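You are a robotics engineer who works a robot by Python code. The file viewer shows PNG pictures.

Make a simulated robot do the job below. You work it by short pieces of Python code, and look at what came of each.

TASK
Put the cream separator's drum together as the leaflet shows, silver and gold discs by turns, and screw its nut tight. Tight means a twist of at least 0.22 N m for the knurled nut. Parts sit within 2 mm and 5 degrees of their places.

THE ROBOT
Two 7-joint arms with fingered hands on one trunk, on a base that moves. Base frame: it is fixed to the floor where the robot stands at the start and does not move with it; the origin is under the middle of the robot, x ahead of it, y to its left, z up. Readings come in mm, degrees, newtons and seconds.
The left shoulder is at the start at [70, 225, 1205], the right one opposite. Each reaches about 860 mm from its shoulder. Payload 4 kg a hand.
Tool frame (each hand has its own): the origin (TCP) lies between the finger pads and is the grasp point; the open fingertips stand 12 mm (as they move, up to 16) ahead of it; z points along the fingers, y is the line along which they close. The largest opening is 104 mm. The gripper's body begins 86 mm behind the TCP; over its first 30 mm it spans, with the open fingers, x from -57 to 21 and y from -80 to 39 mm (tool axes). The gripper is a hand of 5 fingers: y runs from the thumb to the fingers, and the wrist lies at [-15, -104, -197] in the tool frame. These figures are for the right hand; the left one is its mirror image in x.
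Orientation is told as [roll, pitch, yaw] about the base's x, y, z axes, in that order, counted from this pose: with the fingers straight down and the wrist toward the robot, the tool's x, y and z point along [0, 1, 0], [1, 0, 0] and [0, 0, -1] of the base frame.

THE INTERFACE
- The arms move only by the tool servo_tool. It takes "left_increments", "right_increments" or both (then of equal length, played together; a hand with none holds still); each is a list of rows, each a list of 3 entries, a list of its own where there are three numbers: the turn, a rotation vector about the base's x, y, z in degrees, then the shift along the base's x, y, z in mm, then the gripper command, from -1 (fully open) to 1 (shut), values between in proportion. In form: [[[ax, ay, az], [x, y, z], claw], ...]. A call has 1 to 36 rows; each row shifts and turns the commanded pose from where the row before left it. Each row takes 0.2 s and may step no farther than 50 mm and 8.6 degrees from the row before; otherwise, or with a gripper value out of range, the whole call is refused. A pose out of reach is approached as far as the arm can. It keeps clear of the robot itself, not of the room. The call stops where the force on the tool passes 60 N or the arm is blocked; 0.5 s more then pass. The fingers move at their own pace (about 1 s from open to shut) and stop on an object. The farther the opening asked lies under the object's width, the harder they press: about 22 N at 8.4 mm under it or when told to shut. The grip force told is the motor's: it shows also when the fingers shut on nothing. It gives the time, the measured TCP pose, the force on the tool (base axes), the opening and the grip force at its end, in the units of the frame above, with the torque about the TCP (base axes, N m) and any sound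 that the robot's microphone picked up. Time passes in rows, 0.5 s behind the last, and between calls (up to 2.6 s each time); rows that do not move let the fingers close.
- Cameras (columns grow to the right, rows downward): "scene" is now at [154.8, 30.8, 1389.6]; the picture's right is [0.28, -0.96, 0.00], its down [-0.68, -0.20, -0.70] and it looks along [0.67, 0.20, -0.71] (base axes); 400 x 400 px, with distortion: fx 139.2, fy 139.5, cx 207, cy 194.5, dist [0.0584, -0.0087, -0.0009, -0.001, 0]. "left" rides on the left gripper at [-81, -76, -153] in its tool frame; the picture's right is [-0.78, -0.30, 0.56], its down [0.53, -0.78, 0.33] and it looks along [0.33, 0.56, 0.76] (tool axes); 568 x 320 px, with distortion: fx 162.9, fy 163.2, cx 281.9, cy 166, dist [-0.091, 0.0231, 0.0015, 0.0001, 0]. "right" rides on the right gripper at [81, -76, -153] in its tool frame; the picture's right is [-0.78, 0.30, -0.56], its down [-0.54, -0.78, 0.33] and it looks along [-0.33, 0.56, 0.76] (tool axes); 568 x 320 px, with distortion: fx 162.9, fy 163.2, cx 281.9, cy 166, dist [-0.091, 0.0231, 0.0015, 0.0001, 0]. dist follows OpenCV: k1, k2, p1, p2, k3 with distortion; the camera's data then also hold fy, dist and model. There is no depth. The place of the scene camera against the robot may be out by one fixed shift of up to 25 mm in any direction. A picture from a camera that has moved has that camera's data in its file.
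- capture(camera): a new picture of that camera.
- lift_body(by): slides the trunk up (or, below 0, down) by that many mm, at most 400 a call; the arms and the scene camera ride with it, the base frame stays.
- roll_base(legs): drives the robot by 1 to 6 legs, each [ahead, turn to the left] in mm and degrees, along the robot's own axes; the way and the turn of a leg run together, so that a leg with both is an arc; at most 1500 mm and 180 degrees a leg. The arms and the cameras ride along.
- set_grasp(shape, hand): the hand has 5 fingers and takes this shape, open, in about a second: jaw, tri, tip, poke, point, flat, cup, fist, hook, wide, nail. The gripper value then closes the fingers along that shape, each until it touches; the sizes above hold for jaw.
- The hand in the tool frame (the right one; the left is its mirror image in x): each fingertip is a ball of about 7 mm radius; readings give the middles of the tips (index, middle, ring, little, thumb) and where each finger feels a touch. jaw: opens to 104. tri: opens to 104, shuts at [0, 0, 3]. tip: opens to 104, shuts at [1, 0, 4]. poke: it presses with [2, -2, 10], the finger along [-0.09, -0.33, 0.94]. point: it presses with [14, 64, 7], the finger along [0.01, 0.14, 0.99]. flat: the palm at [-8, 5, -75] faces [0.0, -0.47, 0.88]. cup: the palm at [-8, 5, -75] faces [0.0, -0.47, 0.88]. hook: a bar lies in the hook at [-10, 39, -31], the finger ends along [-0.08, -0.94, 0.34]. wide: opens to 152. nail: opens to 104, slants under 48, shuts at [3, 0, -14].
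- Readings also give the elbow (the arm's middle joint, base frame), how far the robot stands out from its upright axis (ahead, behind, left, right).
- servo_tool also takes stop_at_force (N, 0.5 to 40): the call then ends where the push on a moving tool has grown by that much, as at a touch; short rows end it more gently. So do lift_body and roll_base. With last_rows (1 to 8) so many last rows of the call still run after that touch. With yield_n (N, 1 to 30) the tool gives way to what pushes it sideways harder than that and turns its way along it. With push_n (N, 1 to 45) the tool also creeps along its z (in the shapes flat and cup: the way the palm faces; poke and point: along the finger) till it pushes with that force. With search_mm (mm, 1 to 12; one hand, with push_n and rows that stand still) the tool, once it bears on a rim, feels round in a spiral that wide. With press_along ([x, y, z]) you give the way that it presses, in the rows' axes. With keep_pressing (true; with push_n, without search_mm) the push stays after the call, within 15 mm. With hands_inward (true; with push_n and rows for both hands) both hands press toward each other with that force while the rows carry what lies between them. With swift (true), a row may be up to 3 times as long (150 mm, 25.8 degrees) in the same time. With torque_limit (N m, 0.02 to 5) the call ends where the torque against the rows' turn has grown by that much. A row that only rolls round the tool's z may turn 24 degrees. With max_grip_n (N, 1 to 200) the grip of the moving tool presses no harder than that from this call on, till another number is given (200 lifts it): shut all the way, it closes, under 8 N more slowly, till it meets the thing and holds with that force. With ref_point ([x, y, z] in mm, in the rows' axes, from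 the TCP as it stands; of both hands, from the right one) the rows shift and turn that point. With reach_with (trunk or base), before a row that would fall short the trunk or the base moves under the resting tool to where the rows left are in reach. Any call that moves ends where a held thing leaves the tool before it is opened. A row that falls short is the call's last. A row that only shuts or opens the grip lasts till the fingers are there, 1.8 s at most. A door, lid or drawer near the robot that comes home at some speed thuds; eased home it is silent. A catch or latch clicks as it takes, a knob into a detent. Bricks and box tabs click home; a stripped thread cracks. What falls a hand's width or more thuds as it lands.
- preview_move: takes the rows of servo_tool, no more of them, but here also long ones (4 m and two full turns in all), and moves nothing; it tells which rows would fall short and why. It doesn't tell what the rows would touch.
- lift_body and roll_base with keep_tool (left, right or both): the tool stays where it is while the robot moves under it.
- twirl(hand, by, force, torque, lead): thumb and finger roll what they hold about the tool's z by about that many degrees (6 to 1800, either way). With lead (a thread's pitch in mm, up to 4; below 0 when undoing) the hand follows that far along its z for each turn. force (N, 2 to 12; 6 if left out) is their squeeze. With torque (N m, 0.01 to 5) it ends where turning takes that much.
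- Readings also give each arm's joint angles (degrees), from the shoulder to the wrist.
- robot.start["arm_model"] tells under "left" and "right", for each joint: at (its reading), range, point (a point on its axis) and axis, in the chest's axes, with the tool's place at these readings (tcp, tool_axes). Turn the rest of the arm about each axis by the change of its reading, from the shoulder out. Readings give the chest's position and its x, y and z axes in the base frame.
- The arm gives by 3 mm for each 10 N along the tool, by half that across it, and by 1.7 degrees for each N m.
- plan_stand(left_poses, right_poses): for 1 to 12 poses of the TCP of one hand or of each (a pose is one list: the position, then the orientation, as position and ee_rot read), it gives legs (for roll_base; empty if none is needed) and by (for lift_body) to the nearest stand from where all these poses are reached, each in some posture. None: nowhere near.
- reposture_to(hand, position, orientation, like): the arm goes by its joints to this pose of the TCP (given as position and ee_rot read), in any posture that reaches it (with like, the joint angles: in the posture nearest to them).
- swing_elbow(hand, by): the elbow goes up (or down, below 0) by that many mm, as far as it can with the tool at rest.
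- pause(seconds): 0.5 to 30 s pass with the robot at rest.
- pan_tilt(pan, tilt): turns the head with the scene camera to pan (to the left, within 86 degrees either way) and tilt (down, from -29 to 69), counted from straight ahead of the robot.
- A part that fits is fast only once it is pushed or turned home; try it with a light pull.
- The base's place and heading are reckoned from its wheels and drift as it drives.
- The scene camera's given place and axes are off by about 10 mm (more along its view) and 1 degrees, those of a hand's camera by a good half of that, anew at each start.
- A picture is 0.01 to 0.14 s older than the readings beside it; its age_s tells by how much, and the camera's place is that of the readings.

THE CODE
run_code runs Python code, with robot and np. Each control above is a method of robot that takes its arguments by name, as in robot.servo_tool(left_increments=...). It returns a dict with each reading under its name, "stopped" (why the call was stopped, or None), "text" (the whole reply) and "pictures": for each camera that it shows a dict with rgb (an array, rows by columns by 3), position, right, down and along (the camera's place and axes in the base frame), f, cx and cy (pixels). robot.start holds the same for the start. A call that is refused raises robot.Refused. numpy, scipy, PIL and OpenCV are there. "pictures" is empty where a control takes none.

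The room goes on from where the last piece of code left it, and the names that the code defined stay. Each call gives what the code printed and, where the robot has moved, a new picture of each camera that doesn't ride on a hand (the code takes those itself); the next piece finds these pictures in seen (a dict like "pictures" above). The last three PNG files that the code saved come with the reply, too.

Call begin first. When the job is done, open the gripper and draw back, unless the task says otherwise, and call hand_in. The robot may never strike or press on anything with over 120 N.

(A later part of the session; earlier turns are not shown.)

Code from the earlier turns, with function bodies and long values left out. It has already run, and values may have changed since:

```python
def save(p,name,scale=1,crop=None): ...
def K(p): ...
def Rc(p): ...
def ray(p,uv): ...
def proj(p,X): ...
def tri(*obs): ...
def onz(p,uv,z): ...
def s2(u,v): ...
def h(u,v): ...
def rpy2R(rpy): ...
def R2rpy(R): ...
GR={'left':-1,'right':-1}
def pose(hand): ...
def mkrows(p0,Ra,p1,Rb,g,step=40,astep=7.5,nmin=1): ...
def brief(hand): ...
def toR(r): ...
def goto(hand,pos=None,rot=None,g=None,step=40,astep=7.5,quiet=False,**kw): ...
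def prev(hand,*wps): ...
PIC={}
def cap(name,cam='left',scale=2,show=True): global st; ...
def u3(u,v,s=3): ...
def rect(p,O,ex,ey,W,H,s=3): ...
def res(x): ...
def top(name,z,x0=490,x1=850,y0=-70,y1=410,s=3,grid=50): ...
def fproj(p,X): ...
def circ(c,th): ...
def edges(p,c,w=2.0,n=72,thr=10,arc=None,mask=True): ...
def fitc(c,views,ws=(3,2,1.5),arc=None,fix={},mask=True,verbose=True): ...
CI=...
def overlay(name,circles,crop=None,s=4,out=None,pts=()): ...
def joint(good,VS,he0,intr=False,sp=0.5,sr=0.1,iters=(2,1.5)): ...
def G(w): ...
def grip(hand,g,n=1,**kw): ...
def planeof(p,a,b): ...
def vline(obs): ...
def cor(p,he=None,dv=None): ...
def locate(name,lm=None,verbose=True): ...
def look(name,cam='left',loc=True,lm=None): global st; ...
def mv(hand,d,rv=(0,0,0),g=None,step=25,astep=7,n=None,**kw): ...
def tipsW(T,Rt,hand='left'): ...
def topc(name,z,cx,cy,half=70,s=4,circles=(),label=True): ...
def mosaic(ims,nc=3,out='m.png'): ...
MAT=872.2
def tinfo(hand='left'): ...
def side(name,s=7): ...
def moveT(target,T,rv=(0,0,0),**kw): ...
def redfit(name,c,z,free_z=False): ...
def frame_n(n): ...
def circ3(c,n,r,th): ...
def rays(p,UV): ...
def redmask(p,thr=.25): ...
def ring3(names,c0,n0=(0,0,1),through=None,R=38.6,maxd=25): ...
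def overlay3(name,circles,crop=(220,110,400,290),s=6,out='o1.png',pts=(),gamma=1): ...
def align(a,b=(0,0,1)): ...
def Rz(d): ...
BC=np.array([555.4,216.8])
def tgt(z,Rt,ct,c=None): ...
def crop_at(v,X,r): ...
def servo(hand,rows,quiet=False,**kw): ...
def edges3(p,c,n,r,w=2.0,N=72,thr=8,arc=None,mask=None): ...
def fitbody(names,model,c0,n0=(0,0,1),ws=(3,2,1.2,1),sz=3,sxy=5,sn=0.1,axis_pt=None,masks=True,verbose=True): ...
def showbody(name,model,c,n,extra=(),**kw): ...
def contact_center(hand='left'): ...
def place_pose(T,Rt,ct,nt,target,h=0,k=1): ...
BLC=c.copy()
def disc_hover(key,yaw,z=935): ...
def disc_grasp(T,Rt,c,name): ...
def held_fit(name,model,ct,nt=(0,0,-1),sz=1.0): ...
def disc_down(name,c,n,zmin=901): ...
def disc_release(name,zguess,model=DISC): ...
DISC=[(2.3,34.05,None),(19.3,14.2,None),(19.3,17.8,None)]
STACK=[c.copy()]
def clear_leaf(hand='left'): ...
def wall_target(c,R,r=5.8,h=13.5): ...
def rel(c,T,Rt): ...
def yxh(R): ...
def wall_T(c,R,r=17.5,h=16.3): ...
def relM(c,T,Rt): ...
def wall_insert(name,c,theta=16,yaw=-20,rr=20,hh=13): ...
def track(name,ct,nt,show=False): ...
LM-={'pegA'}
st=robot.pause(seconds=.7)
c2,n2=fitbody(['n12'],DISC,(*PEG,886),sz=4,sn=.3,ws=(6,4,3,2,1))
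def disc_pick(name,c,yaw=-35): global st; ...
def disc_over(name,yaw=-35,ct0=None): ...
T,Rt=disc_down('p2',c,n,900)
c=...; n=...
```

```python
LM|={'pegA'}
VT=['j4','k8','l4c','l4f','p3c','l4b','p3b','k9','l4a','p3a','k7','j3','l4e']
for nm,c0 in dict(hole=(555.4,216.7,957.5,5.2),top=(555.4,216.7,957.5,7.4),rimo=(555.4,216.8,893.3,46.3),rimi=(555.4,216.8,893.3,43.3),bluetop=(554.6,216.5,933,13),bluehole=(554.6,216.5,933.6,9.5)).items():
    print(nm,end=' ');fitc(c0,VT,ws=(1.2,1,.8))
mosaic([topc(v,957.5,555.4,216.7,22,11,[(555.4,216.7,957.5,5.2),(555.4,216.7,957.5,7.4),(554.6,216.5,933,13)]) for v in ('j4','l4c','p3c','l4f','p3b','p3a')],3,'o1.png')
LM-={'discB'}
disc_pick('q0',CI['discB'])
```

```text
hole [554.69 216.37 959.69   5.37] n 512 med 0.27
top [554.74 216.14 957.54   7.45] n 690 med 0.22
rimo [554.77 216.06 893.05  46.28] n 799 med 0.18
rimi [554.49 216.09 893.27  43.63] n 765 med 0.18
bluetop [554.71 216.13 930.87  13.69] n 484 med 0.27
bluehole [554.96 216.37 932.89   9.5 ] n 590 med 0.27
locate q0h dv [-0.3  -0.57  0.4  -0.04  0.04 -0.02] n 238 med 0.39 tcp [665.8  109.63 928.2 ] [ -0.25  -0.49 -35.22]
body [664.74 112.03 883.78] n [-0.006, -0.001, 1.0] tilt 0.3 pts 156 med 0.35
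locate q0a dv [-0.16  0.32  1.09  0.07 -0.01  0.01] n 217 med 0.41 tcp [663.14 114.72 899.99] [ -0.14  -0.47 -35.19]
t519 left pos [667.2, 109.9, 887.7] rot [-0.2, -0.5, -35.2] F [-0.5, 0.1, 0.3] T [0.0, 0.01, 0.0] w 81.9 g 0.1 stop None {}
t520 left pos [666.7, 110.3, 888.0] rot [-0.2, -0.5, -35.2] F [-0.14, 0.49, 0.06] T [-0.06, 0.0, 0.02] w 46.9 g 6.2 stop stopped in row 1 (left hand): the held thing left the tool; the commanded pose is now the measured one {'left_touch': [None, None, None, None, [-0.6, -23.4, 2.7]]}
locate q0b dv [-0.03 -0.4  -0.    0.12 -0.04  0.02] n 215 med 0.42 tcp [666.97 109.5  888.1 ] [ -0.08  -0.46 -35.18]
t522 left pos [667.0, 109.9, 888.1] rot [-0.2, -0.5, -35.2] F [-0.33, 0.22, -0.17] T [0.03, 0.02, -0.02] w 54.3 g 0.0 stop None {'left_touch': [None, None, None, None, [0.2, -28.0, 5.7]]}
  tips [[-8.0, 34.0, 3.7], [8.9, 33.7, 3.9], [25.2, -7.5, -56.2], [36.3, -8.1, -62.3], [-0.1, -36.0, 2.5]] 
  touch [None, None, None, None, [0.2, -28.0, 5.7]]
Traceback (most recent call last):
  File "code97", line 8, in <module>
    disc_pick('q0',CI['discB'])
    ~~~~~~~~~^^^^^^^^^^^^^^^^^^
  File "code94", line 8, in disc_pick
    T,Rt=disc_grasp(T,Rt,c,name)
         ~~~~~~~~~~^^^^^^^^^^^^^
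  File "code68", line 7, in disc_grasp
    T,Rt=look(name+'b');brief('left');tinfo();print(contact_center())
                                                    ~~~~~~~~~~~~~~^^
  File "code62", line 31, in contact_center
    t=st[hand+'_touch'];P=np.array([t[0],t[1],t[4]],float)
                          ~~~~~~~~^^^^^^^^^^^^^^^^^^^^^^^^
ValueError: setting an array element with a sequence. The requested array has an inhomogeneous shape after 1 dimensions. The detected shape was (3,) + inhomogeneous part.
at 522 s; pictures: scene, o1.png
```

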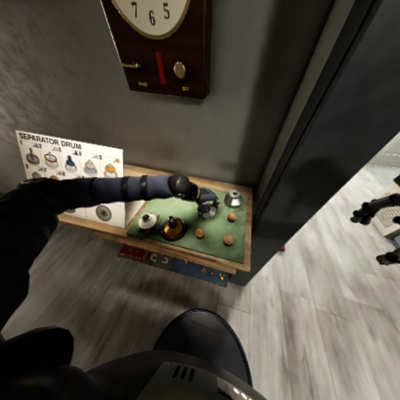

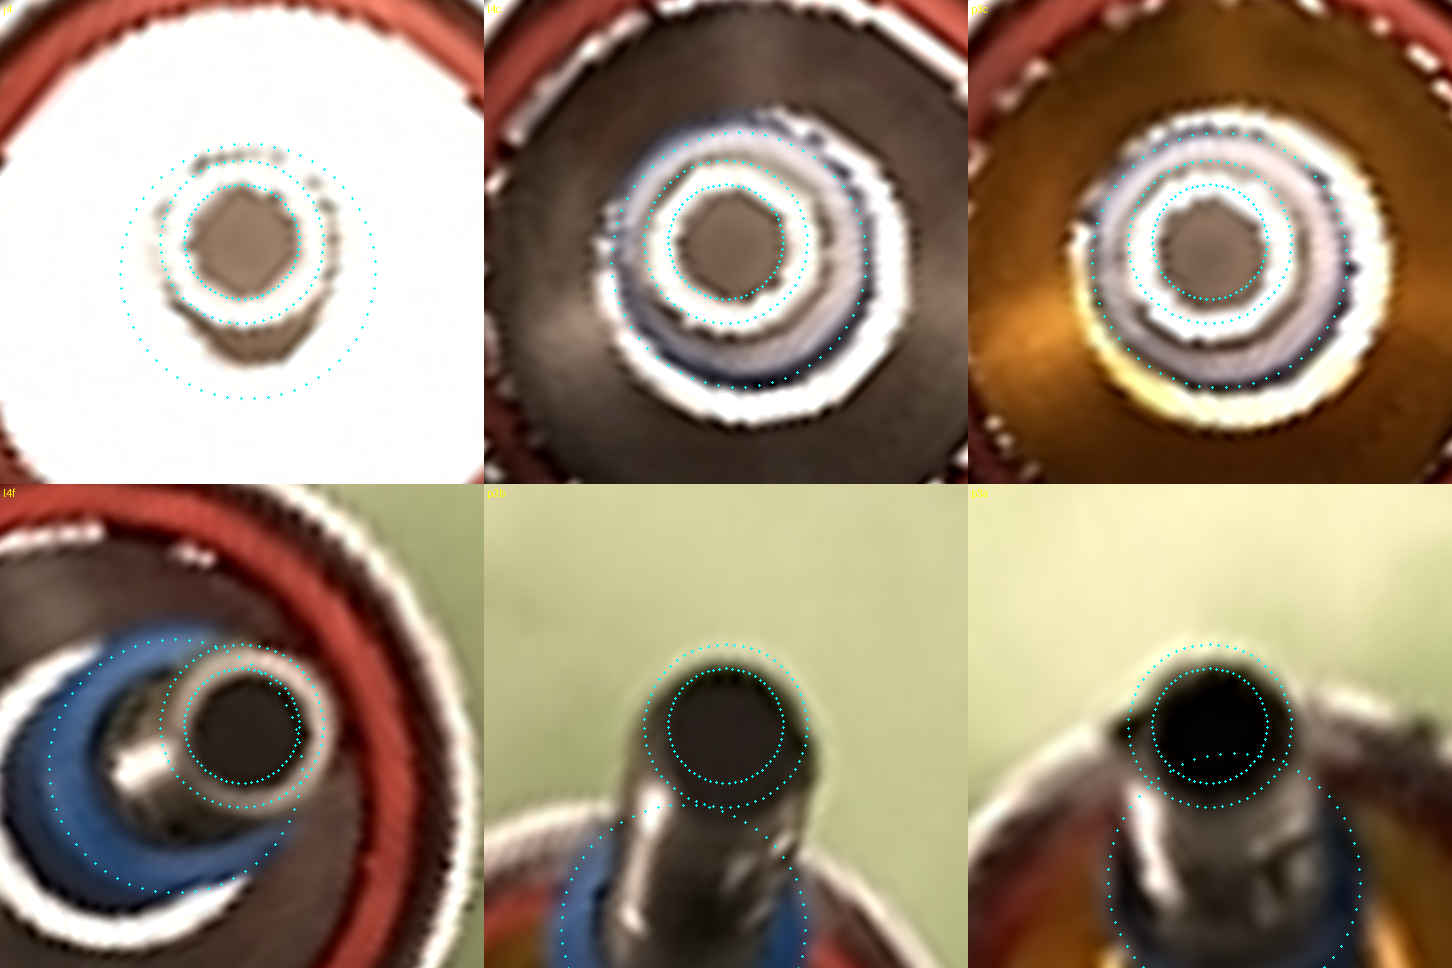

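```python
BC=np.array([554.7,216.2]);BLC[:2]=[554.7,216.3]
mosaic([overlay3(v,[],crop=(220,110,400,290),s=4,out=None,gamma=.6) for v in ('q0a','q0b')],2)
```

```text
at 522 s; pictures: m.png
```

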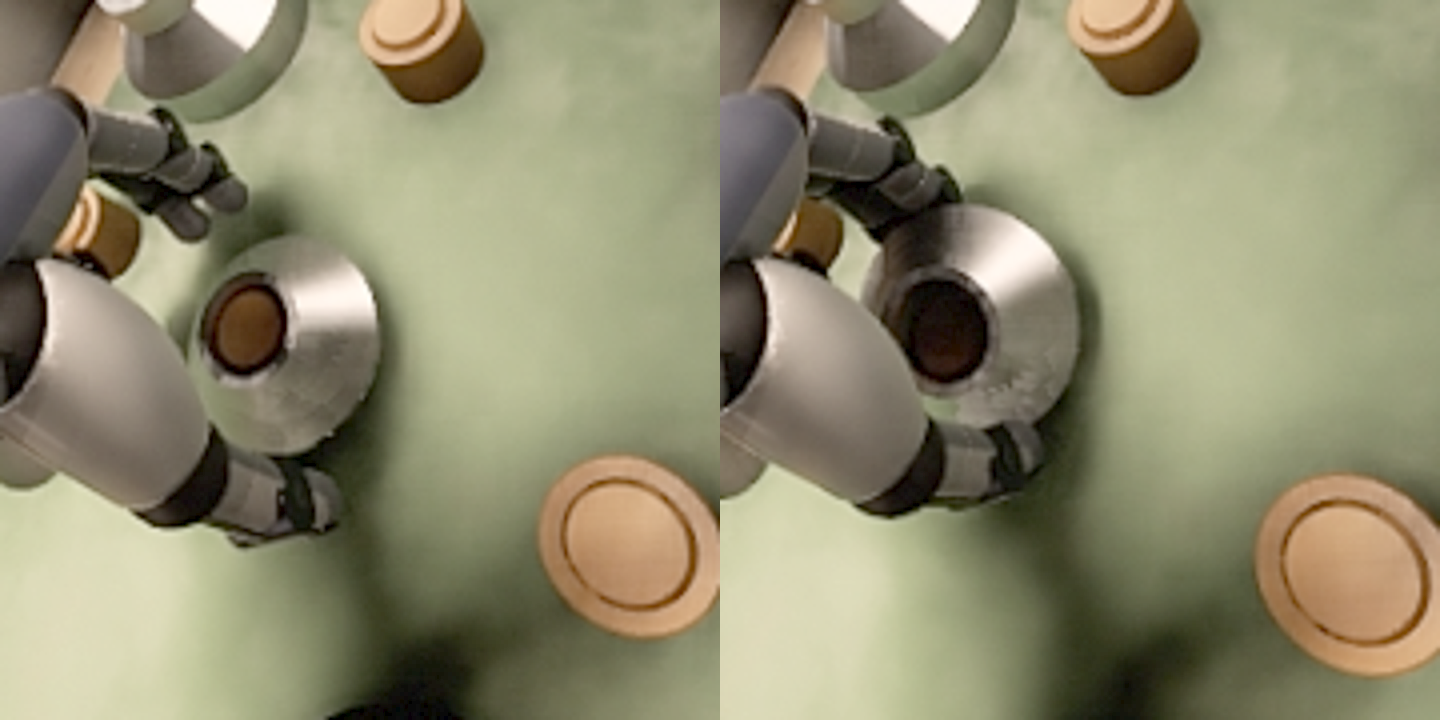

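```python
grip('left',G(70));grip('left',G(86));st=robot.pause(seconds=.7)
T,Rt=look('q1');c,n=fitbody(['q1'],DISC,(664.7,112,884),sz=1,sn=.1);brief('left')
showbody('q1',DISC,c,n,gamma=.7,s=4)
def settle(name,tg,tol=0.8,tries=3,ax=(1,1,1)):
    for k in range(tries+1):
        st_=robot.pause(seconds=.5);T,Rt=look(name);e=(np.array(tg)-T)*ax
        if np.linalg.norm(e)<tol or k==tries: return T,Rt
        mv('left',e*0.9,n=2,quiet=True,stop_at_force=2.5)
```

```text
locate q1 dv [-0.06 -0.36 -0.03  0.11 -0.05  0.01] n 216 med 0.44 tcp [666.94 109.44 888.07] [ -0.08  -0.47 -35.19]
body [665.2  110.34 882.82] n [0.009, 0.02, 1.0] tilt 1.2 pts 126 med 0.55
t524 left pos [667.0, 109.8, 888.1] rot [-0.2, -0.5, -35.2] F [-0.2, 0.0, 0.06] T [-0.02, 0.02, 0.01] w 85.2 g 0.1 stop None {}
at 524 s; pictures: scene, o1.png
```

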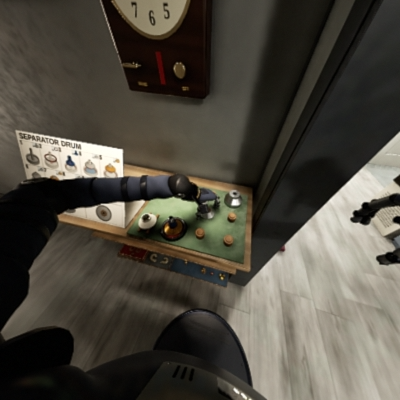

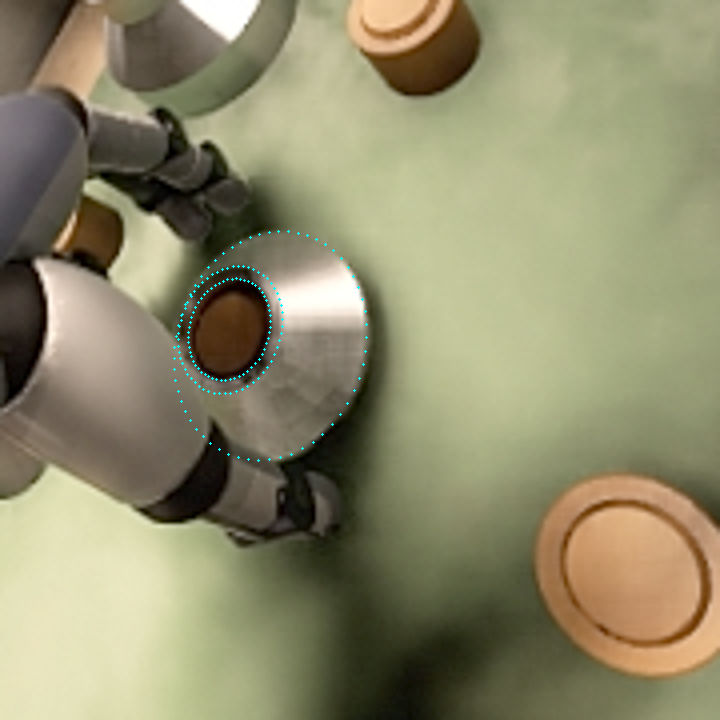

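```python
def disc_close(name,pegc,Rt):
    global st
    tg=np.array([pegc[0],pegc[1],885.6])-Rt@[0,-0.3,3.3]
    T,Rt=settle(name+'s',tg)
    grip('left',G(73),max_grip_n=6);grip('left',G(56),max_grip_n=6)
    T,Rt=look(name+'b');brief('left');tinfo()
    t=st.get('left_touch')
    if t is None or any(t[k] is None for k in (0,1,4)) : raise RuntimeError('not three contacts')
    mv('left',[0,0,10],n=4)
    T,Rt=look(name+'c');cc,_=contact_center();c,n=held_fit(name+'c',DISC,np.array([cc[0]/2,cc[1],4.3]))
    showbody(name+'c',DISC,c,n,gamma=.7,out='o2.png',s=4)
disc_close('q2',CI['discB'],Rt)
```

```text
locate q2s dv [-0.07 -0.34 -0.03  0.11 -0.05  0.02] n 217 med 0.44 tcp [666.93 109.46 888.07] [ -0.08  -0.47 -35.18]
locate q2s dv [-0.09 -0.05 -0.08  0.09 -0.02 -0.01] n 214 med 0.43 tcp [666.01 113.15 888.32] [ -0.12  -0.46 -35.21]
locate q2s dv [ 0.08 -0.05  0.93  0.08 -0.02  0.05] n 217 med 0.43 tcp [665.98 111.85 890.23] [ -0.12  -0.47 -35.15]
locate q2s dv [-0.91  0.31  0.7   0.1   0.04  0.1 ] n 217 med 0.46 tcp [664.09 111.31 889.2 ] [ -0.14  -0.41 -35.1 ]
locate q2b dv [-0.9   0.33  0.71  0.12  0.03  0.1 ] n 217 med 0.44 tcp [664.1  111.33 889.11] [ -0.12  -0.41 -35.1 ]
t533 left pos [665.0, 111.0, 888.4] rot [-0.2, -0.5, -35.2] F [0.07, 0.42, -0.29] T [-0.01, -0.04, -0.02] w 62.8 g 6.1 stop None {'left_touch': [[-7.5, 32.1, 4.4], [7.3, 31.8, 4.2], None, None, [-0.6, -34.4, 3.0]]}
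  tips [[-8.7, 36.6, 3.6], [8.4, 37.4, 4.1], [24.1, -6.8, -60.9], [35.6, -8.0, -67.1], [0.4, -39.8, 2.5]] 
  touch [[-7.5, 32.1, 4.4], [7.3, 31.8, 4.2], None, None, [-0.6, -34.4, 3.0]]
t534 left pos [664.3, 110.4, 898.5] rot [-0.2, -0.6, -35.2] F [0.6, 0.2, 0.3] T [0.02, 0.03, 0.03] w 63.0 g 5.6 stop None {'left_touch': [[-7.1, 32.2, 5.1], [6.8, 31.5, 3.8], None, None, [-0.2, -34.2, 2.7]]}
locate q2c dv [-0.29 -0.82 -0.27  0.1  -0.04  0.06] n 222 med 0.44 tcp [663.91 109.68 898.13] [ -0.09  -0.48 -35.14]
body [663.82 111.89 894.23] n [-0.003, -0.006, 1.0] tilt 0.4 pts 118 med 0.58
   tool [ 1.76 -1.38  3.89] [-0.01  0.01 -1.  ]
at 535 s; pictures: scene, o2.png
```

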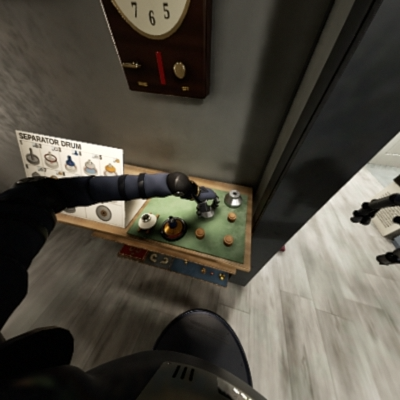

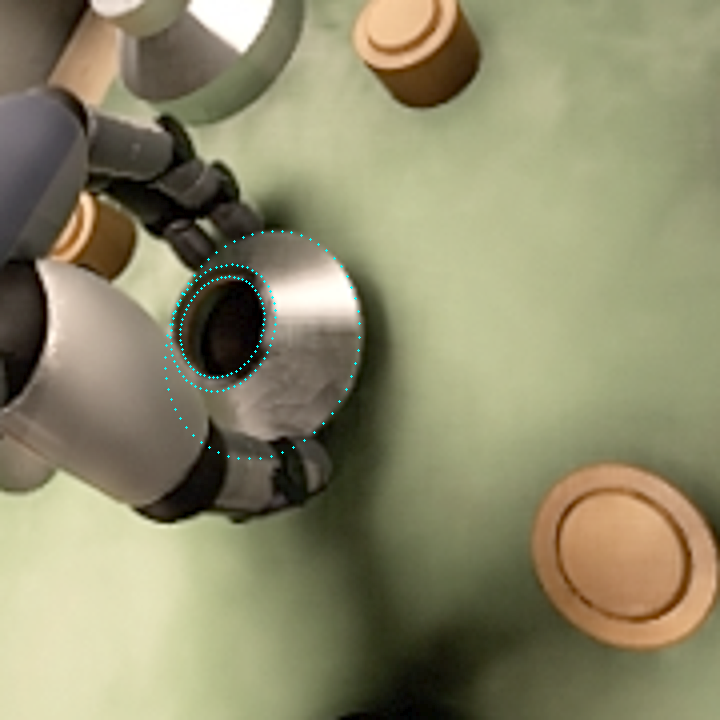

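```python
T,Rt,c,n,cc=disc_over('q3')
assert np.linalg.norm((c+18*n-BLC)[:2])<3
T,Rt=disc_down('q4',c,n,900)
if T[2]<906:
    c,n=disc_release('q5',893.2);STACK.append(c.copy())
```

```text
locate q3a dv [-1.29  0.64 -0.4  -0.05  0.02  0.02] n 265 med 0.38 tcp [553.61 215.74 983.4 ] [ -0.25  -0.51 -35.18]
contacts [ 0.84 -0.87  3.97]
body [553.7  216.2  979.34] n [-0.01, -0.005, 1.0] tilt 0.6 pts 118 med 0.69
   tool [ 0.45 -0.23  4.06] [-0.01  0.   -1.  ]
t542 left pos [556.0, 216.9, 930.0] rot [-0.2, -0.5, -35.2] F [0.6, 0.1, -0.4] T [-0.03, -0.03, -0.04] w 62.9 g 5.2 stop None {'left_touch': [[-6.5, 31.8, 4.2], [7.8, 31.7, 3.9], None, None, [-0.5, -34.7, 3.9]]}
locate q3b dv [-0.85  0.73  0.7  -0.    0.03 -0.04] n 270 med 0.4 tcp [555.05 217.43 930.9 ] [ -0.22  -0.48 -35.24]
body [553.46 216.24 926.81] n [0.001, -0.007, 1.0] tilt 0.4 pts 115 med 0.83
   tool [-1.88 -0.65  4.09] [-0.01  0.01 -1.  ]
by contacts [553.93 218.21 927.08] hole [553.47 216.11 944.81] blue [554.7  216.3  880.56]
t545 left pos [557.5, 216.4, 921.2] rot [-0.2, -0.5, -35.2] F [-0.1, -0.1, 0.9] T [0.01, 0.02, -0.01] w 62.9 g 6.3 stop stopped in row 9 (left hand): the force on the tool changed by as much as was asked; the commanded pose now lies on the row's line, as far along as the tool got {'left_touch': [[-6.8, 31.8, 3.3], [7.5, 31.2, 4.4], None, None, [0.9, -35.5, 2.8]]}
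  tips [[-8.7, 36.6, 3.6], [8.4, 37.4, 4.1], [24.6, -4.6, -64.4], [36.7, -4.6, -71.0], [0.4, -39.8, 2.5]] 
  touch [[-6.8, 31.8, 3.3], [7.5, 31.2, 4.4], None, None, [0.9, -35.5, 2.8]]
locate q4 dv [-1.9  -0.36 -0.62 -0.01 -0.01 -0.03] n 272 med 0.24 tcp [555.6  216.04 920.58] [ -0.2   -0.52 -35.23]
t546 left pos [557.5, 216.4, 921.2] rot [-0.2, -0.5, -35.2] F [-0.42, 0.21, 0.86] T [0.02, 0.01, 0.0] w 62.9 g 6.0 stop None {'left_touch': [[-7.2, 31.8, 4.2], [6.6, 31.7, 4.7], None, None, [0.0, -34.9, 2.8]]}
at 546 s; pictures: scene, o1.png
```

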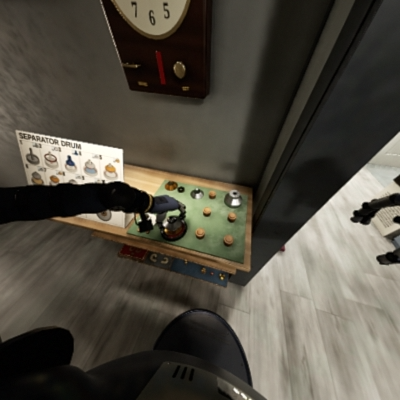

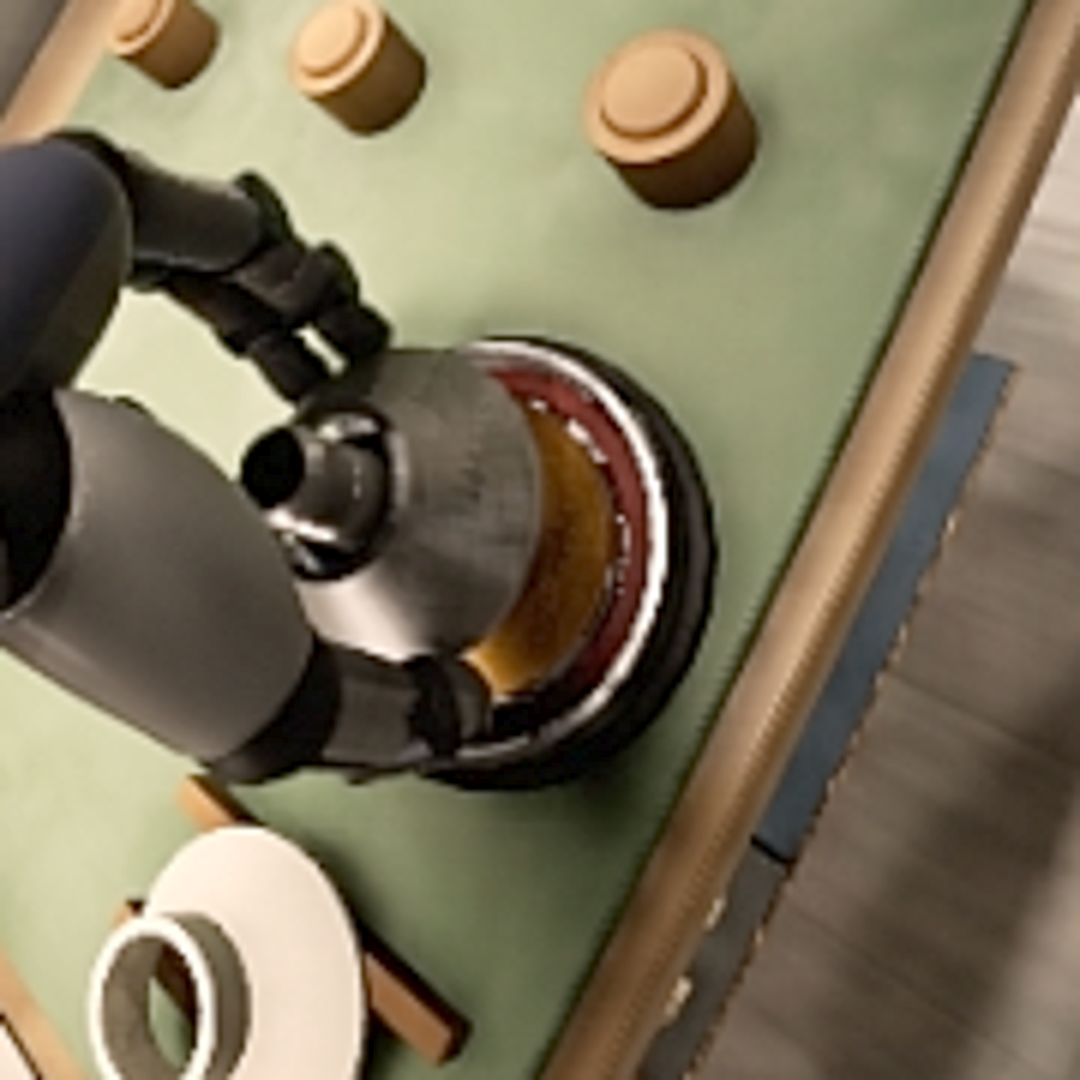

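```python
def wiggle(rad=1.2,dz=-0.25,turns=1,N=8):
    rows=[];pv=np.zeros(2)
    for k in range(1,N*turns+1):
        q=rad*np.array([np.cos(2*np.pi*k/N),np.sin(2*np.pi*k/N)]);rows.append([[0,0,0],[*map(float,q-pv),dz if k<=2 else 0.],GR['left']]);pv=q
    rows.append([[0,0,0],[*map(float,-pv),0.],GR['left']])
    servo('left',rows+[[[0,0,0],[0,0,0],GR['left']]]*3)
wiggle()
mv('left',[0,0,-5],n=8,stop_at_force=1.5)
T,Rt=look('q6');brief('left');overlay3('q6',[],gamma=.7,s=4)
```

```text
t548 left pos [557.5, 215.9, 921.1] rot [-0.2, -0.6, -35.2] F [-1.05, 0.04, 0.05] T [0.01, 0.02, 0.02] w 62.9 g 5.9 stop None {'left_touch': [[-7.0, 32.7, 4.3], [7.3, 31.5, 4.6], None, None, [-0.1, -35.1, 3.5]]}
t550 left pos [556.6, 215.2, 920.6] rot [-0.2, -0.5, -35.2] F [0.2, 1.0, 0.7] T [0.02, -0.02, 0.01] w 62.9 g 5.7 stop stopped in row 4 (left hand): the force on the tool changed by as much as was asked; the commanded pose now lies on the row's line, as far along as the tool got {'left_touch': [[-7.0, 32.2, 4.4], [7.0, 31.6, 3.4], None, None, [-1.1, -35.3, 3.3]]}
locate q6 dv [ 1.23 -0.62 -0.16 -0.08 -0.04  0.01] n 274 med 0.2 tcp [557.93 214.48 920.54] [ -0.24  -0.58 -35.19]
t550 left pos [556.7, 215.1, 920.7] rot [-0.2, -0.5, -35.2] F [-0.06, -0.22, -0.28] T [0.01, -0.02, -0.02] w 62.9 g 6.0 stop None {'left_touch': [[-7.0, 31.9, 3.7], [7.8, 31.6, 4.0], None, None, [-0.8, -34.4, 2.7]]}
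at 550 s; pictures: scene, o1.png
```

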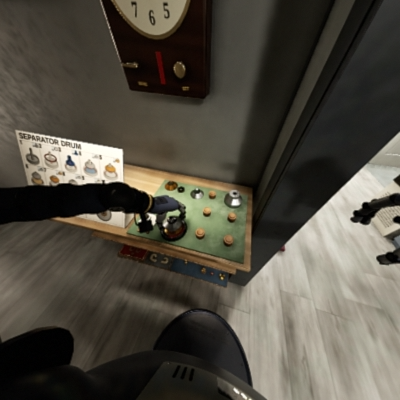

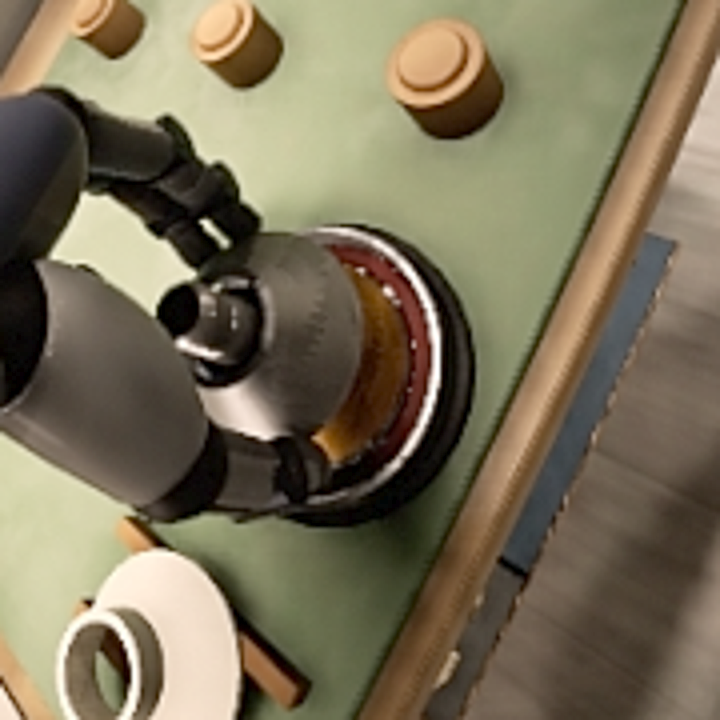

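```python
CI['rimo']=np.array([554.7,216.15,893.05,46.28]);CI['rimi']=np.array([554.7,216.15,893.27,43.63])
CI['pegB']=fitc((664.6,112,899.1,16.5),['q3a','q3b','q4','q6'],fix={2:899.1,3:16.5});LM|={'rimo','rimi','pegB'}
def thread(name,ct,ztest,model=DISC,tries=6,target=None,F=1.5):
    target=BLC if target is None else target
    for k in range(tries):
        T,Rt=look(name);p=T+Rt@ct;e=np.array(target[:2])-p[:2];print('   off',-e)
        if T[2]<ztest: return True
        mv('left',[e[0],e[1],0.7 if k else 0.3],n=2,quiet=True)
        mv('left',[0,0,-(T[2]-ztest)-2],n=int(T[2]-ztest)+3,stop_at_force=F,quiet=True)
        if not st['stopped']: return True
    return False
ok=thread('q7',np.array([0.3,-1.0,4]),916);print(ok);brief('left')
```

```text
[664.14 112.3  899.1   16.5 ] n 237 med 0.15
locate q7 dv [ 1.52 -0.58 -0.19 -0.08 -0.02 -0.01] n 370 med 0.4 tcp [558.22 214.52 920.41] [ -0.25  -0.56 -35.21]
   off [ 2.9  -0.99]
True
t553 left pos [555.6, 217.1, 915.3] rot [-0.2, -0.5, -35.2] F [-0.5, -0.4, -0.6] T [0.0, -0.01, 0.01] w 62.8 g 6.3 stop None {'left_touch': [[-7.1, 32.0, 3.8], [7.2, 31.8, 3.7], None, None, [-1.0, -35.1, 3.5]]}
at 553 s; pictures: scene
```

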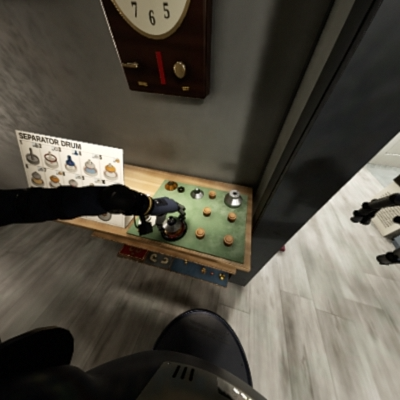

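```python
mv('left',[0,0,-15],n=15,stop_at_force=1.8)
T,Rt=look('q8');brief('left')
if T[2]<906:
    c,n=disc_release('q9',893.2);STACK.append(c.copy())
```

```text
t556 left pos [554.7, 216.5, 904.8] rot [-0.2, -0.5, -35.2] F [0.4, 0.6, 0.4] T [0.03, 0.03, 0.05] w 62.8 g 5.9 stop stopped in row 13 (left hand): the force on the tool changed by as much as was asked; the commanded pose now lies on the row's line, as far along as the tool got {'left_touch': [[-7.7, 32.0, 4.1], [6.7, 31.9, 4.0], None, None, [-0.4, -35.9, 5.2]]}
locate q8 dv [-1.45  0.72  0.46 -0.01  0.02 -0.02] n 359 med 0.28 tcp [553.15 217.22 905.26] [ -0.21  -0.49 -35.22]
t557 left pos [554.6, 216.5, 904.8] rot [-0.2, -0.5, -35.2] F [-0.12, -0.04, 0.93] T [0.01, 0.06, -0.02] w 62.8 g 6.1 stop None {'left_touch': [[-6.6, 31.9, 4.3], [7.0, 31.8, 4.4], None, None, [-0.8, -36.0, 4.8]]}
locate q9a dv [-0.33 -0.98  0.66 -0.05  0.02 -0.04] n 365 med 0.42 tcp [554.37 216.92 985.36] [ -0.25  -0.51 -35.24]
locate q9b dv [-0.04 -1.03 -0.06  0.1   0.07  0.04] n 508 med 0.44 tcp [ 600.16  268.77 1001.44] [  0.48 -27.9  -19.9 ]
locate q9c dv [-0.13 -0.77  0.03  0.    0.1  -0.08] n 504 med 0.43 tcp [ 639.77  271.93 1000.03] [-0.11  0.1  -9.98]
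body [554.39 216.83 892.88] n [-0.002, 0.003, 1.0] tilt 0.2 pts 401 med 0.61
at 565 s; pictures: scene, m.png
```

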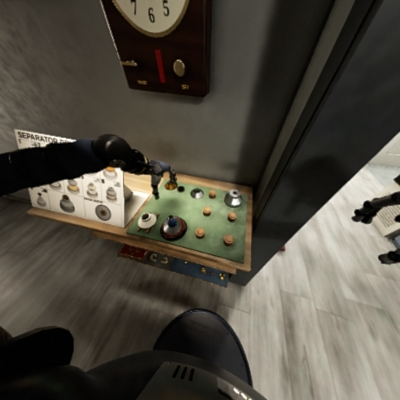

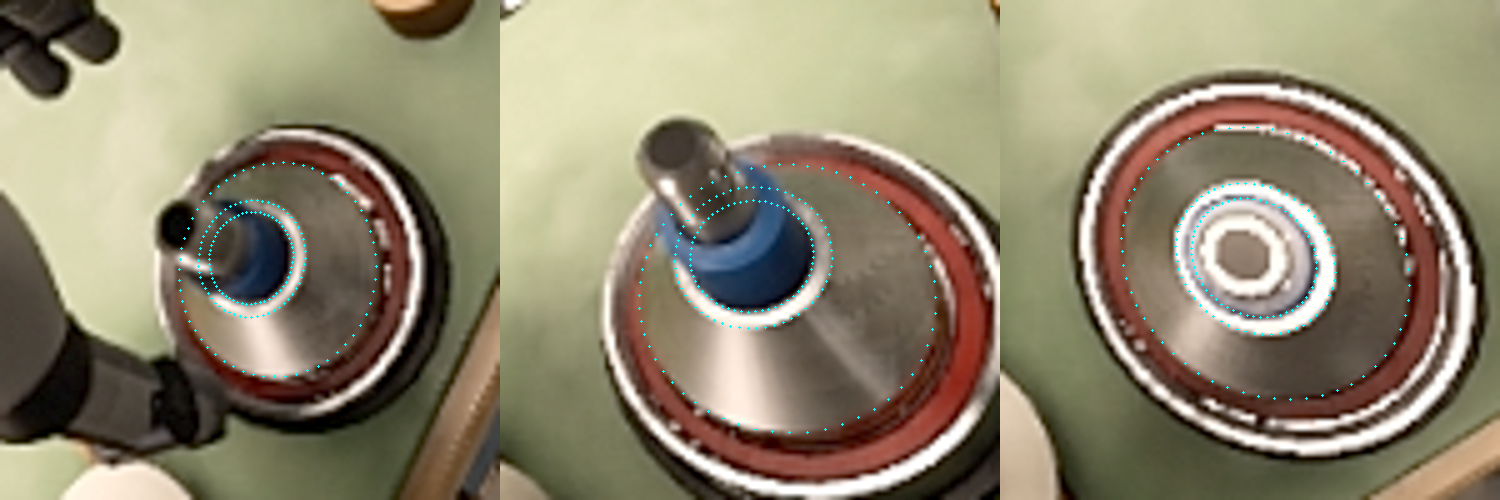

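```python
goto('left',[700,280,975],[0,0,35],quiet=True)
st=robot.set_grasp(shape='poke',hand='left');GR['left']=-1;print(clear_leaf(),st['left_elbow'])
goto('left',[750,310,960],[0,0,35],step=15,quiet=True);print(clear_leaf(),st['left_elbow'])
assert clear_leaf()>95
goto('left',[780,339,930],[0,0,35],step=12,quiet=True);print(clear_leaf(),st['left_elbow'],st['left_joint angles'])
LM-={'gold2'}
T,Rt=look('r0');c,n=fitbody(['r0'],DISC,(780.7,339,872.2),sz=.3,sn=.003)
showbody('r0',DISC,c,n,gamma=.7,pts=tipsW(T,Rt),s=4)
```

```text
138 [418.0, 480.8, 1140.7]
117 [427.1, 470.2, 1137.3]
83 [430.0, 468.3, 1129.2] [68.6, 50.7, -73.1, 91.3, 40.9, -80.4, 76.4]
locate r0 dv [-0.65  0.28 -0.05 -0.01  0.01 -0.02] n 96 med 0.51 tcp [779.65 339.28 928.85] [-0.1   0.11 34.98]
body [780.68 338.96 872.04] n [0.0, -0.0, 1.0] tilt 0.0 pts 143 med 0.37
at 572 s; pictures: scene, o1.png
```

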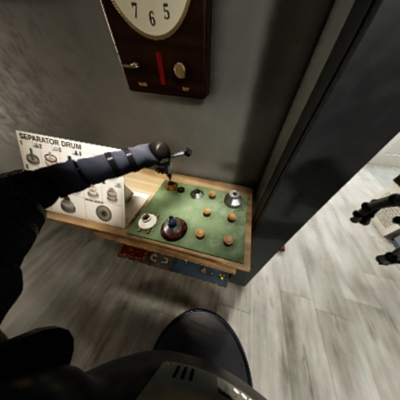

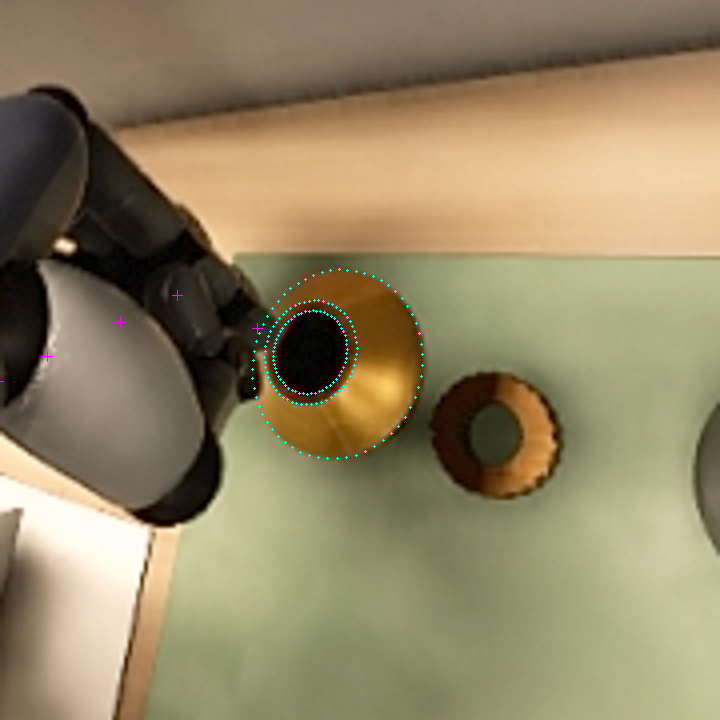

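```python
R2=Rz(8)@Rt
moveT(tgt(888,R2,np.array([-2,2,0]),c),T,[0,0,8],n=12,stop_at_force=1.5);print(clear_leaf())
mv('left',[-75,-3,0],n=19,stop_at_force=4);print(clear_leaf())
mv('left',[-30,-40,0],n=12,stop_at_force=4,quiet=True)
mv('left',[-5,-78,0],[0,0,-15],n=19,stop_at_force=4);tinfo()
mv('left',[0,4,0],n=1,quiet=True)
mv('left',[0,0,70],step=10,quiet=True)
T,Rt=look('r1');g=pose('left')[0]
c,n=fitbody(['r1'],DISC,(g[0]+2,g[1]+2,872.2),sz=.3,sn=.003,ws=(6,4,3,2,1))
showbody('r1',DISC,c,n,gamma=.7,s=4)
```

```text
t575 left pos [777.4, 338.9, 888.5] rot [0.2, 0.1, 43.2] F [0.0, 0.5, -0.3] T [0.01, 0.0, 0.02] w 0.0 g 0.1 stop None {}
81
t579 left pos [703.4, 334.9, 888.1] rot [0.2, 0.0, 43.1] F [0.5, 0.4, -0.3] T [0.04, 0.04, 0.02] w 0.0 g 0.1 stop None {}
109
t586 left pos [666.5, 216.5, 890.0] rot [0.1, 0.0, 28.4] F [0.4, 0.3, -0.8] T [-0.02, 0.03, 0.01] w 0.0 g 0.1 stop None {}
  tips [[-1.8, 0.9, 3.6], [8.5, -4.4, -46.0], [25.4, -6.8, -54.8], [36.7, -9.0, -60.6], [-6.2, -3.3, -40.8]] 
  touch None
locate r1 dv [-0.05 -1.7   0.24  0.11  0.01  0.02] n 344 med 0.53 tcp [667.05 221.2  960.14] [ 0.1  -0.05 28.52]
body [671.4  223.48 872.21] n [-0.0, -0.001, 1.0] tilt 0.0 pts 153 med 0.38
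at 589 s; pictures: scene, o1.png
```

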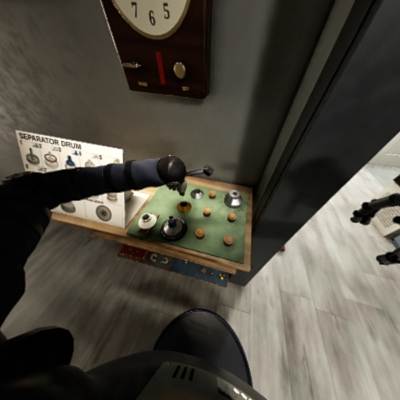

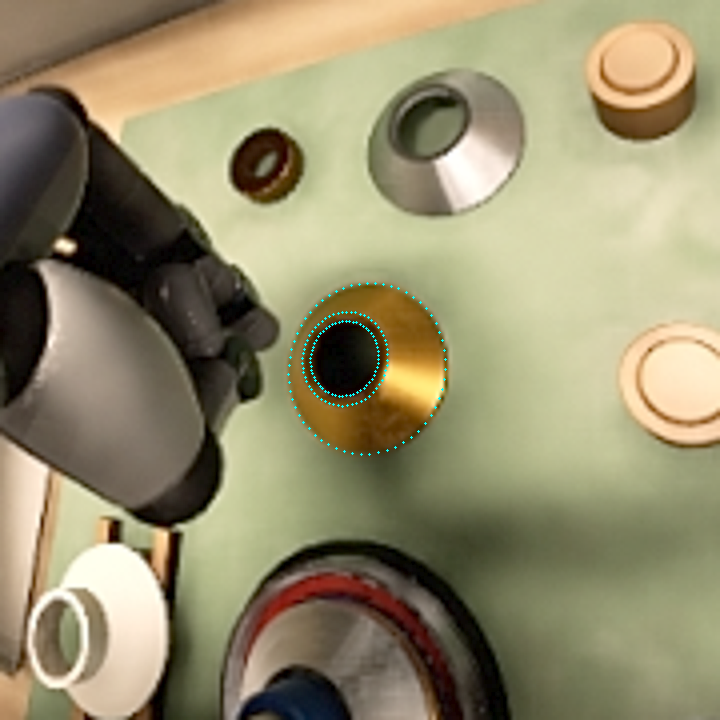

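```python
def wall_insert(name,c,theta=16,yaw=-20):
    global st
    Rw=rpy2R([0,theta,yaw])
    goto('left',wall_T(c,Rw,12,85),Rw,step=15,astep=5,quiet=True)
    st=robot.set_grasp(shape='tip',hand='left');GR['left']=-1
    grip('left',G(10));st=robot.pause(seconds=.7)
    goto('left',wall_T(c,Rw,13,34),Rw,step=10,astep=4,quiet=True)
    T,Rt=look(name+'a');c,n=fitbody([name+'a'],DISC,(c[0],c[1],MAT),sz=.3,sn=.003,ws=(4,2,1.2,1));relM(c,T,Rt)
    for k,(r_,h_) in zip('bcd',((16,23),(18.8,16.5),(20.5,13))):
        moveT(wall_T(c,Rt,r_,h_),T,n=6,stop_at_force=1.8,quiet=True)
        T,Rt=look(name+k);c,n=fitbody([name+k],DISC,c,sz=.3,sn=.003,verbose=False);relM(c,T,Rt)
    rel(c,T,Rt);brief('left')
    showbody(name+'d',DISC,c,n,gamma=.6,pts=tipsW(T,Rt),crop=(240,140,350,250),s=6)
    return T,Rt,c
T,Rt,c=wall_insert('r2',c)
```

```text
locate r2a dv [-0.39  0.19 -0.26 -0.08 -0.1  -0.21] n 401 med 0.45 tcp [660.01 226.69 909.84] [ -0.05  16.08 -20.32]
body [671.61 222.74 872.29] n [-0.001, -0.001, 1.0] tilt 0.1 pts 134 med 0.64
   M r 14.2 lat -0.8 h 34.5
locate r2b dv [-1.47 -0.23  0.65 -0.15 -0.09 -0.08] n 359 med 0.49 tcp [658.23 227.87 898.75] [ -0.11  15.97 -20.31]
   M r 16.3 lat -0.5 h 23.4
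locate r2c dv [-0.46 -0.4  -0.11 -0.16 -0.14 -0.09] n 350 med 0.47 tcp [657.74 230.   890.89] [ -0.1   16.02 -20.42]
   M r 17.4 lat 1.4 h 15.5
locate r2d dv [-0.31 -0.89 -0.46 -0.15 -0.09 -0.19] n 348 med 0.49 tcp [654.69 227.61 888.64] [ -0.12  16.06 -20.53]
   M r 19.6 lat -2.0 h 13.3
   tip 0 r 7.2 lat -2.0 h 8.6
   tip 4 r 30.4 lat -1.6 h 17.0
t603 left pos [655.0, 228.5, 889.1] rot [0.0, 16.2, -20.3] F [-0.01, -0.16, 0.01] T [-0.02, 0.02, 0.01] w 6.9 g 0.1 stop None {}
at 603 s; pictures: scene, o1.png
```

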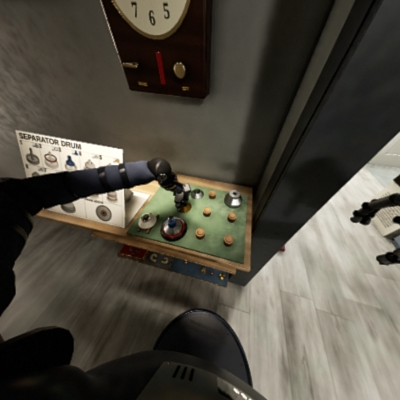

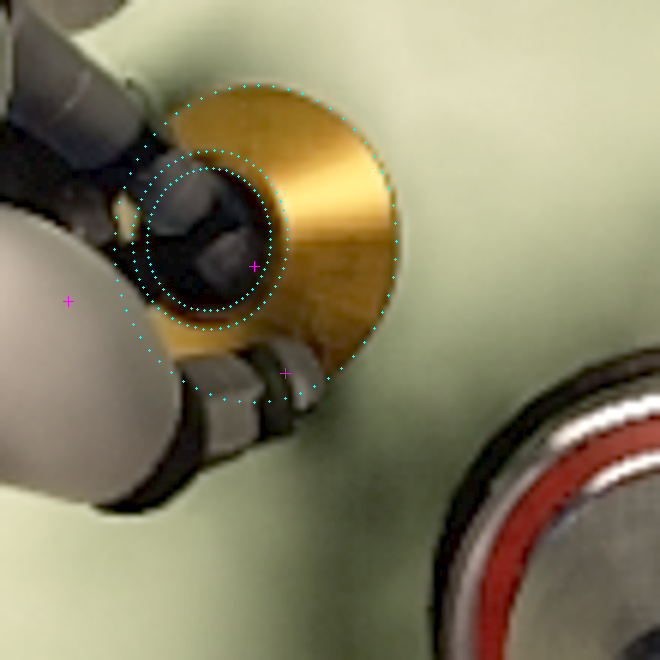

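```python
def wall_lift(name,c,T,Rt):
    global st
    grip('left',G(0.8),max_grip_n=6);brief('left')
    mv('left',[0,0,9],n=4,quiet=True)
    ct,nt=Rt.T@(c-T),Rt.T@np.array([0,0,1.])
    for k in range(4):
        T,Rt=look(name);c2,n2=fitbody([name],DISC,T+Rt@ct,Rt@nt,sz=2,sn=.2,ws=(5,4,3,2,1));ct,nt=Rt.T@(c2-T),Rt.T@n2;print('   in tool',ct,nt,st.get('left_touch'))
        if k in (1,2):
            d,rv=place_pose(T,Rt,ct,nt,(c[0],c[1],885));mv('left',d,rv,astep=4,quiet=True)
        if k<3: st=robot.pause(seconds=1)
    showbody(name,DISC,c2,n2,gamma=.6,crop=(230,130,360,260),s=6)
    return T,Rt,c2,n2,ct,nt
yh,xh=yxh(Rt);mv('left',xh*1.0,n=1,quiet=True)
T,Rt=look('r3');relM(c,T,Rt)
T,Rt,c2,n2,ct,nt=wall_lift('r4',c,T,Rt)
```

```text
locate r3 dv [ 0.   -1.01  0.16 -0.07 -0.12 -0.14] n 350 med 0.48 tcp [654.6  228.09 888.86] [ -0.02  16.07 -20.45]
   M r 19.8 lat -1.5 h 13.5
t605 left pos [654.5, 229.1, 889.1] rot [0.0, 16.3, -20.3] F [-0.45, 0.01, 0.3] T [-0.02, 0.04, 0.0] w 2.0 g 6.3 stop None {'left_touch': [[-1.8, 2.1, -0.4], None, None, None, [-1.7, -1.8, 3.8]]}
locate r4 dv [-0.37  0.44 -0.3  -0.11 -0.15 -0.06] n 373 med 0.47 tcp [654.03 232.64 898.2 ] [ -0.06  16.03 -20.27]
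body [673.98 223.42 878.01] n [0.013, 0.083, 0.996] tilt 4.8 pts 111 med 0.76
   in tool [-1.72 26.63 13.36] [ 0.08 -0.29 -0.95] [[-0.4, 2.8, -1.1], None, None, None, [-1.1, -2.1, 3.6]]
locate r4 dv [-0.39  0.43 -0.27 -0.11 -0.14 -0.06] n 379 med 0.48 tcp [654.01 232.63 898.13] [ -0.05  16.03 -20.27]
body [674.54 223.45 876.45] n [0.009, 0.104, 0.995] tilt 6.0 pts 119 med 0.74
   in tool [-1.49 27.55 14.65] [ 0.1  -0.3  -0.95] [[-0.3, 3.5, -0.3], None, None, None, [-0.3, -1.8, 4.0]]
locate r4 dv [-0.28 -0.11 -0.2  -0.03 -0.15 -0.05] n 349 med 0.49 tcp [651.22 227.39 908.1 ] [  6.11  17.25 -18.45]
body [677.78 217.81 888.12] n [-0.264, 0.168, 0.95] tilt 18.2 pts 118 med 0.72
   in tool [-1.82 32.88 10.57] [ 0.16 -0.57 -0.8 ] [[-1.6, 3.5, -0.9], None, None, None, [-2.0, -2.3, 4.7]]
locate r4 dv [-0.59  1.52  1.16 -0.06 -0.21 -0.05] n 309 med 0.46 tcp [650.81 229.62 912.66] [ 11.9   35.08 -15.75]
body [672.41 224.37 884.63] n [-0.026, -0.021, 0.999] tilt 1.9 pts 120 med 0.66
   in tool [-1.3  34.29 10.12] [ 0.14 -0.59 -0.8 ] [[-1.5, 3.3, -0.5], None, None, None, [-0.8, -0.5, 4.5]]
at 614 s; pictures: scene, o1.png
```

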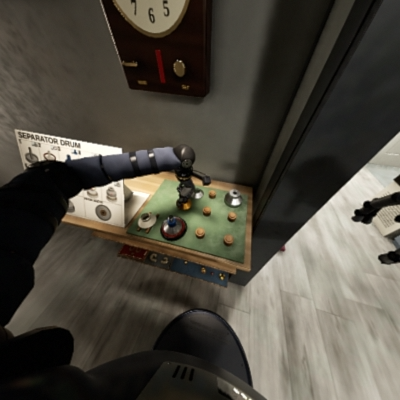

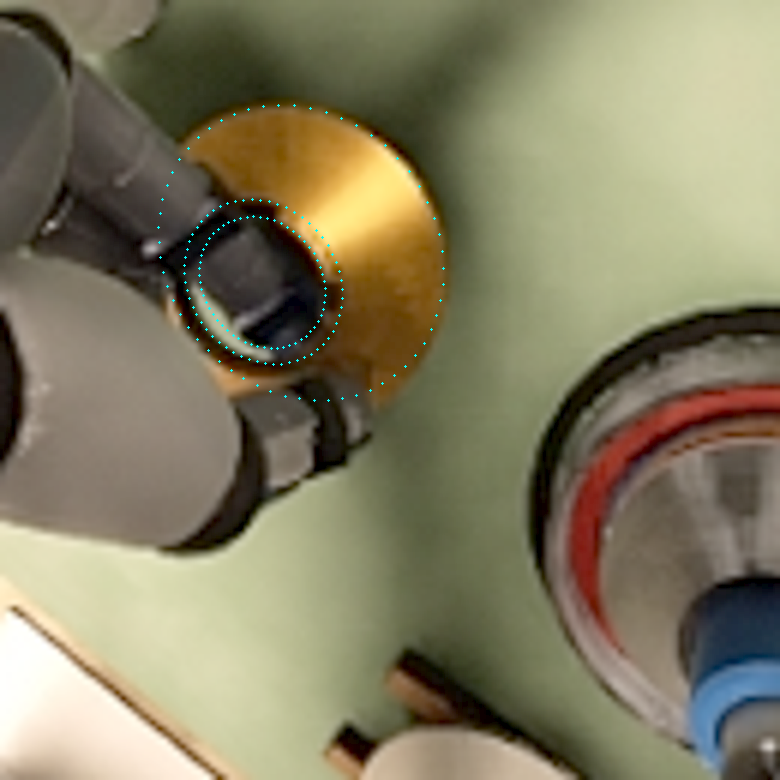

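```python
def track(name,ct,nt,show=False):
    T,Rt=look(name);c2,n2=fitbody([name],DISC,T+Rt@ct,Rt@nt,sz=2,sn=.2,ws=(4,3,2,1))
    t=st.get('left_touch')
    if t and t[4]:   # slide along the view ray till the thumb's contact lies on the cone
        P=T+Rt@np.array(t[4]);o=cor(PIC[name])['position'];d=(c2-o)/np.linalg.norm(c2-o);ss=np.arange(-15,15,.1)
        def sd(s_):
            v=P-(c2+s_*d);h_=v@n2;return (np.linalg.norm(v-h_*n2)+h_-37.1)/1.414+.6
        s_=ss[np.argmin([abs(sd(a)) for a in ss])];print('   ray shift',round(s_,1));c2=c2+s_*d
    ct,nt=Rt.T@(c2-T),Rt.T@n2;print('   in tool',ct,nt,t)
    if show: showbody(name,DISC,c2,n2,gamma=.6,crop=(230,130,360,260),s=6)
    return T,Rt,c2,n2,ct,nt
PEG=CI['pegB'][:2].copy();LM-={'pegB'}
ct=np.array([-3.2,27,2.]);
mv('left',[0,0,30],step=8,quiet=True)
T,Rt,c2,n2,ct,nt=track('r5',ct,nt)
d,rv=place_pose(T,Rt,ct,nt,(*PEG,918),k=0);mv('left',d,step=12,quiet=True)
T,Rt,c2,n2,ct,nt=track('r6',ct,nt,True)
```

```text
locate r5 dv [-0.7   0.66  0.77 -0.06 -0.19 -0.07] n 295 med 0.48 tcp [651.8  230.36 943.87] [ 11.89  35.1  -15.78]
body [670.78 220.34 924.58] n [-0.006, 0.072, 0.997] tilt 4.1 pts 123 med 0.81
   ray shift -8.4
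   in tool [-8.2  23.86 -3.76] [ 0.23 -0.59 -0.77] [[-0.6, 2.9, -0.7], None, None, None, [-0.3, -1.5, 4.8]]
locate r6 dv [-0.55  0.16  1.5  -0.1   0.01 -0.04] n 303 med 0.47 tcp [645.45 123.46 930.6 ] [ 11.17  35.08 -16.11]
body [665.18 113.87 912.91] n [-0.007, 0.091, 0.996] tilt 5.3 pts 134 med 0.87
   ray shift -5.7
   in tool [-6.15 24.87 -3.09] [ 0.24 -0.6  -0.76] [[-1.0, 2.2, -1.6], None, None, None, [-1.1, -1.2, 4.9]]
at 618 s; pictures: scene, o1.png
```

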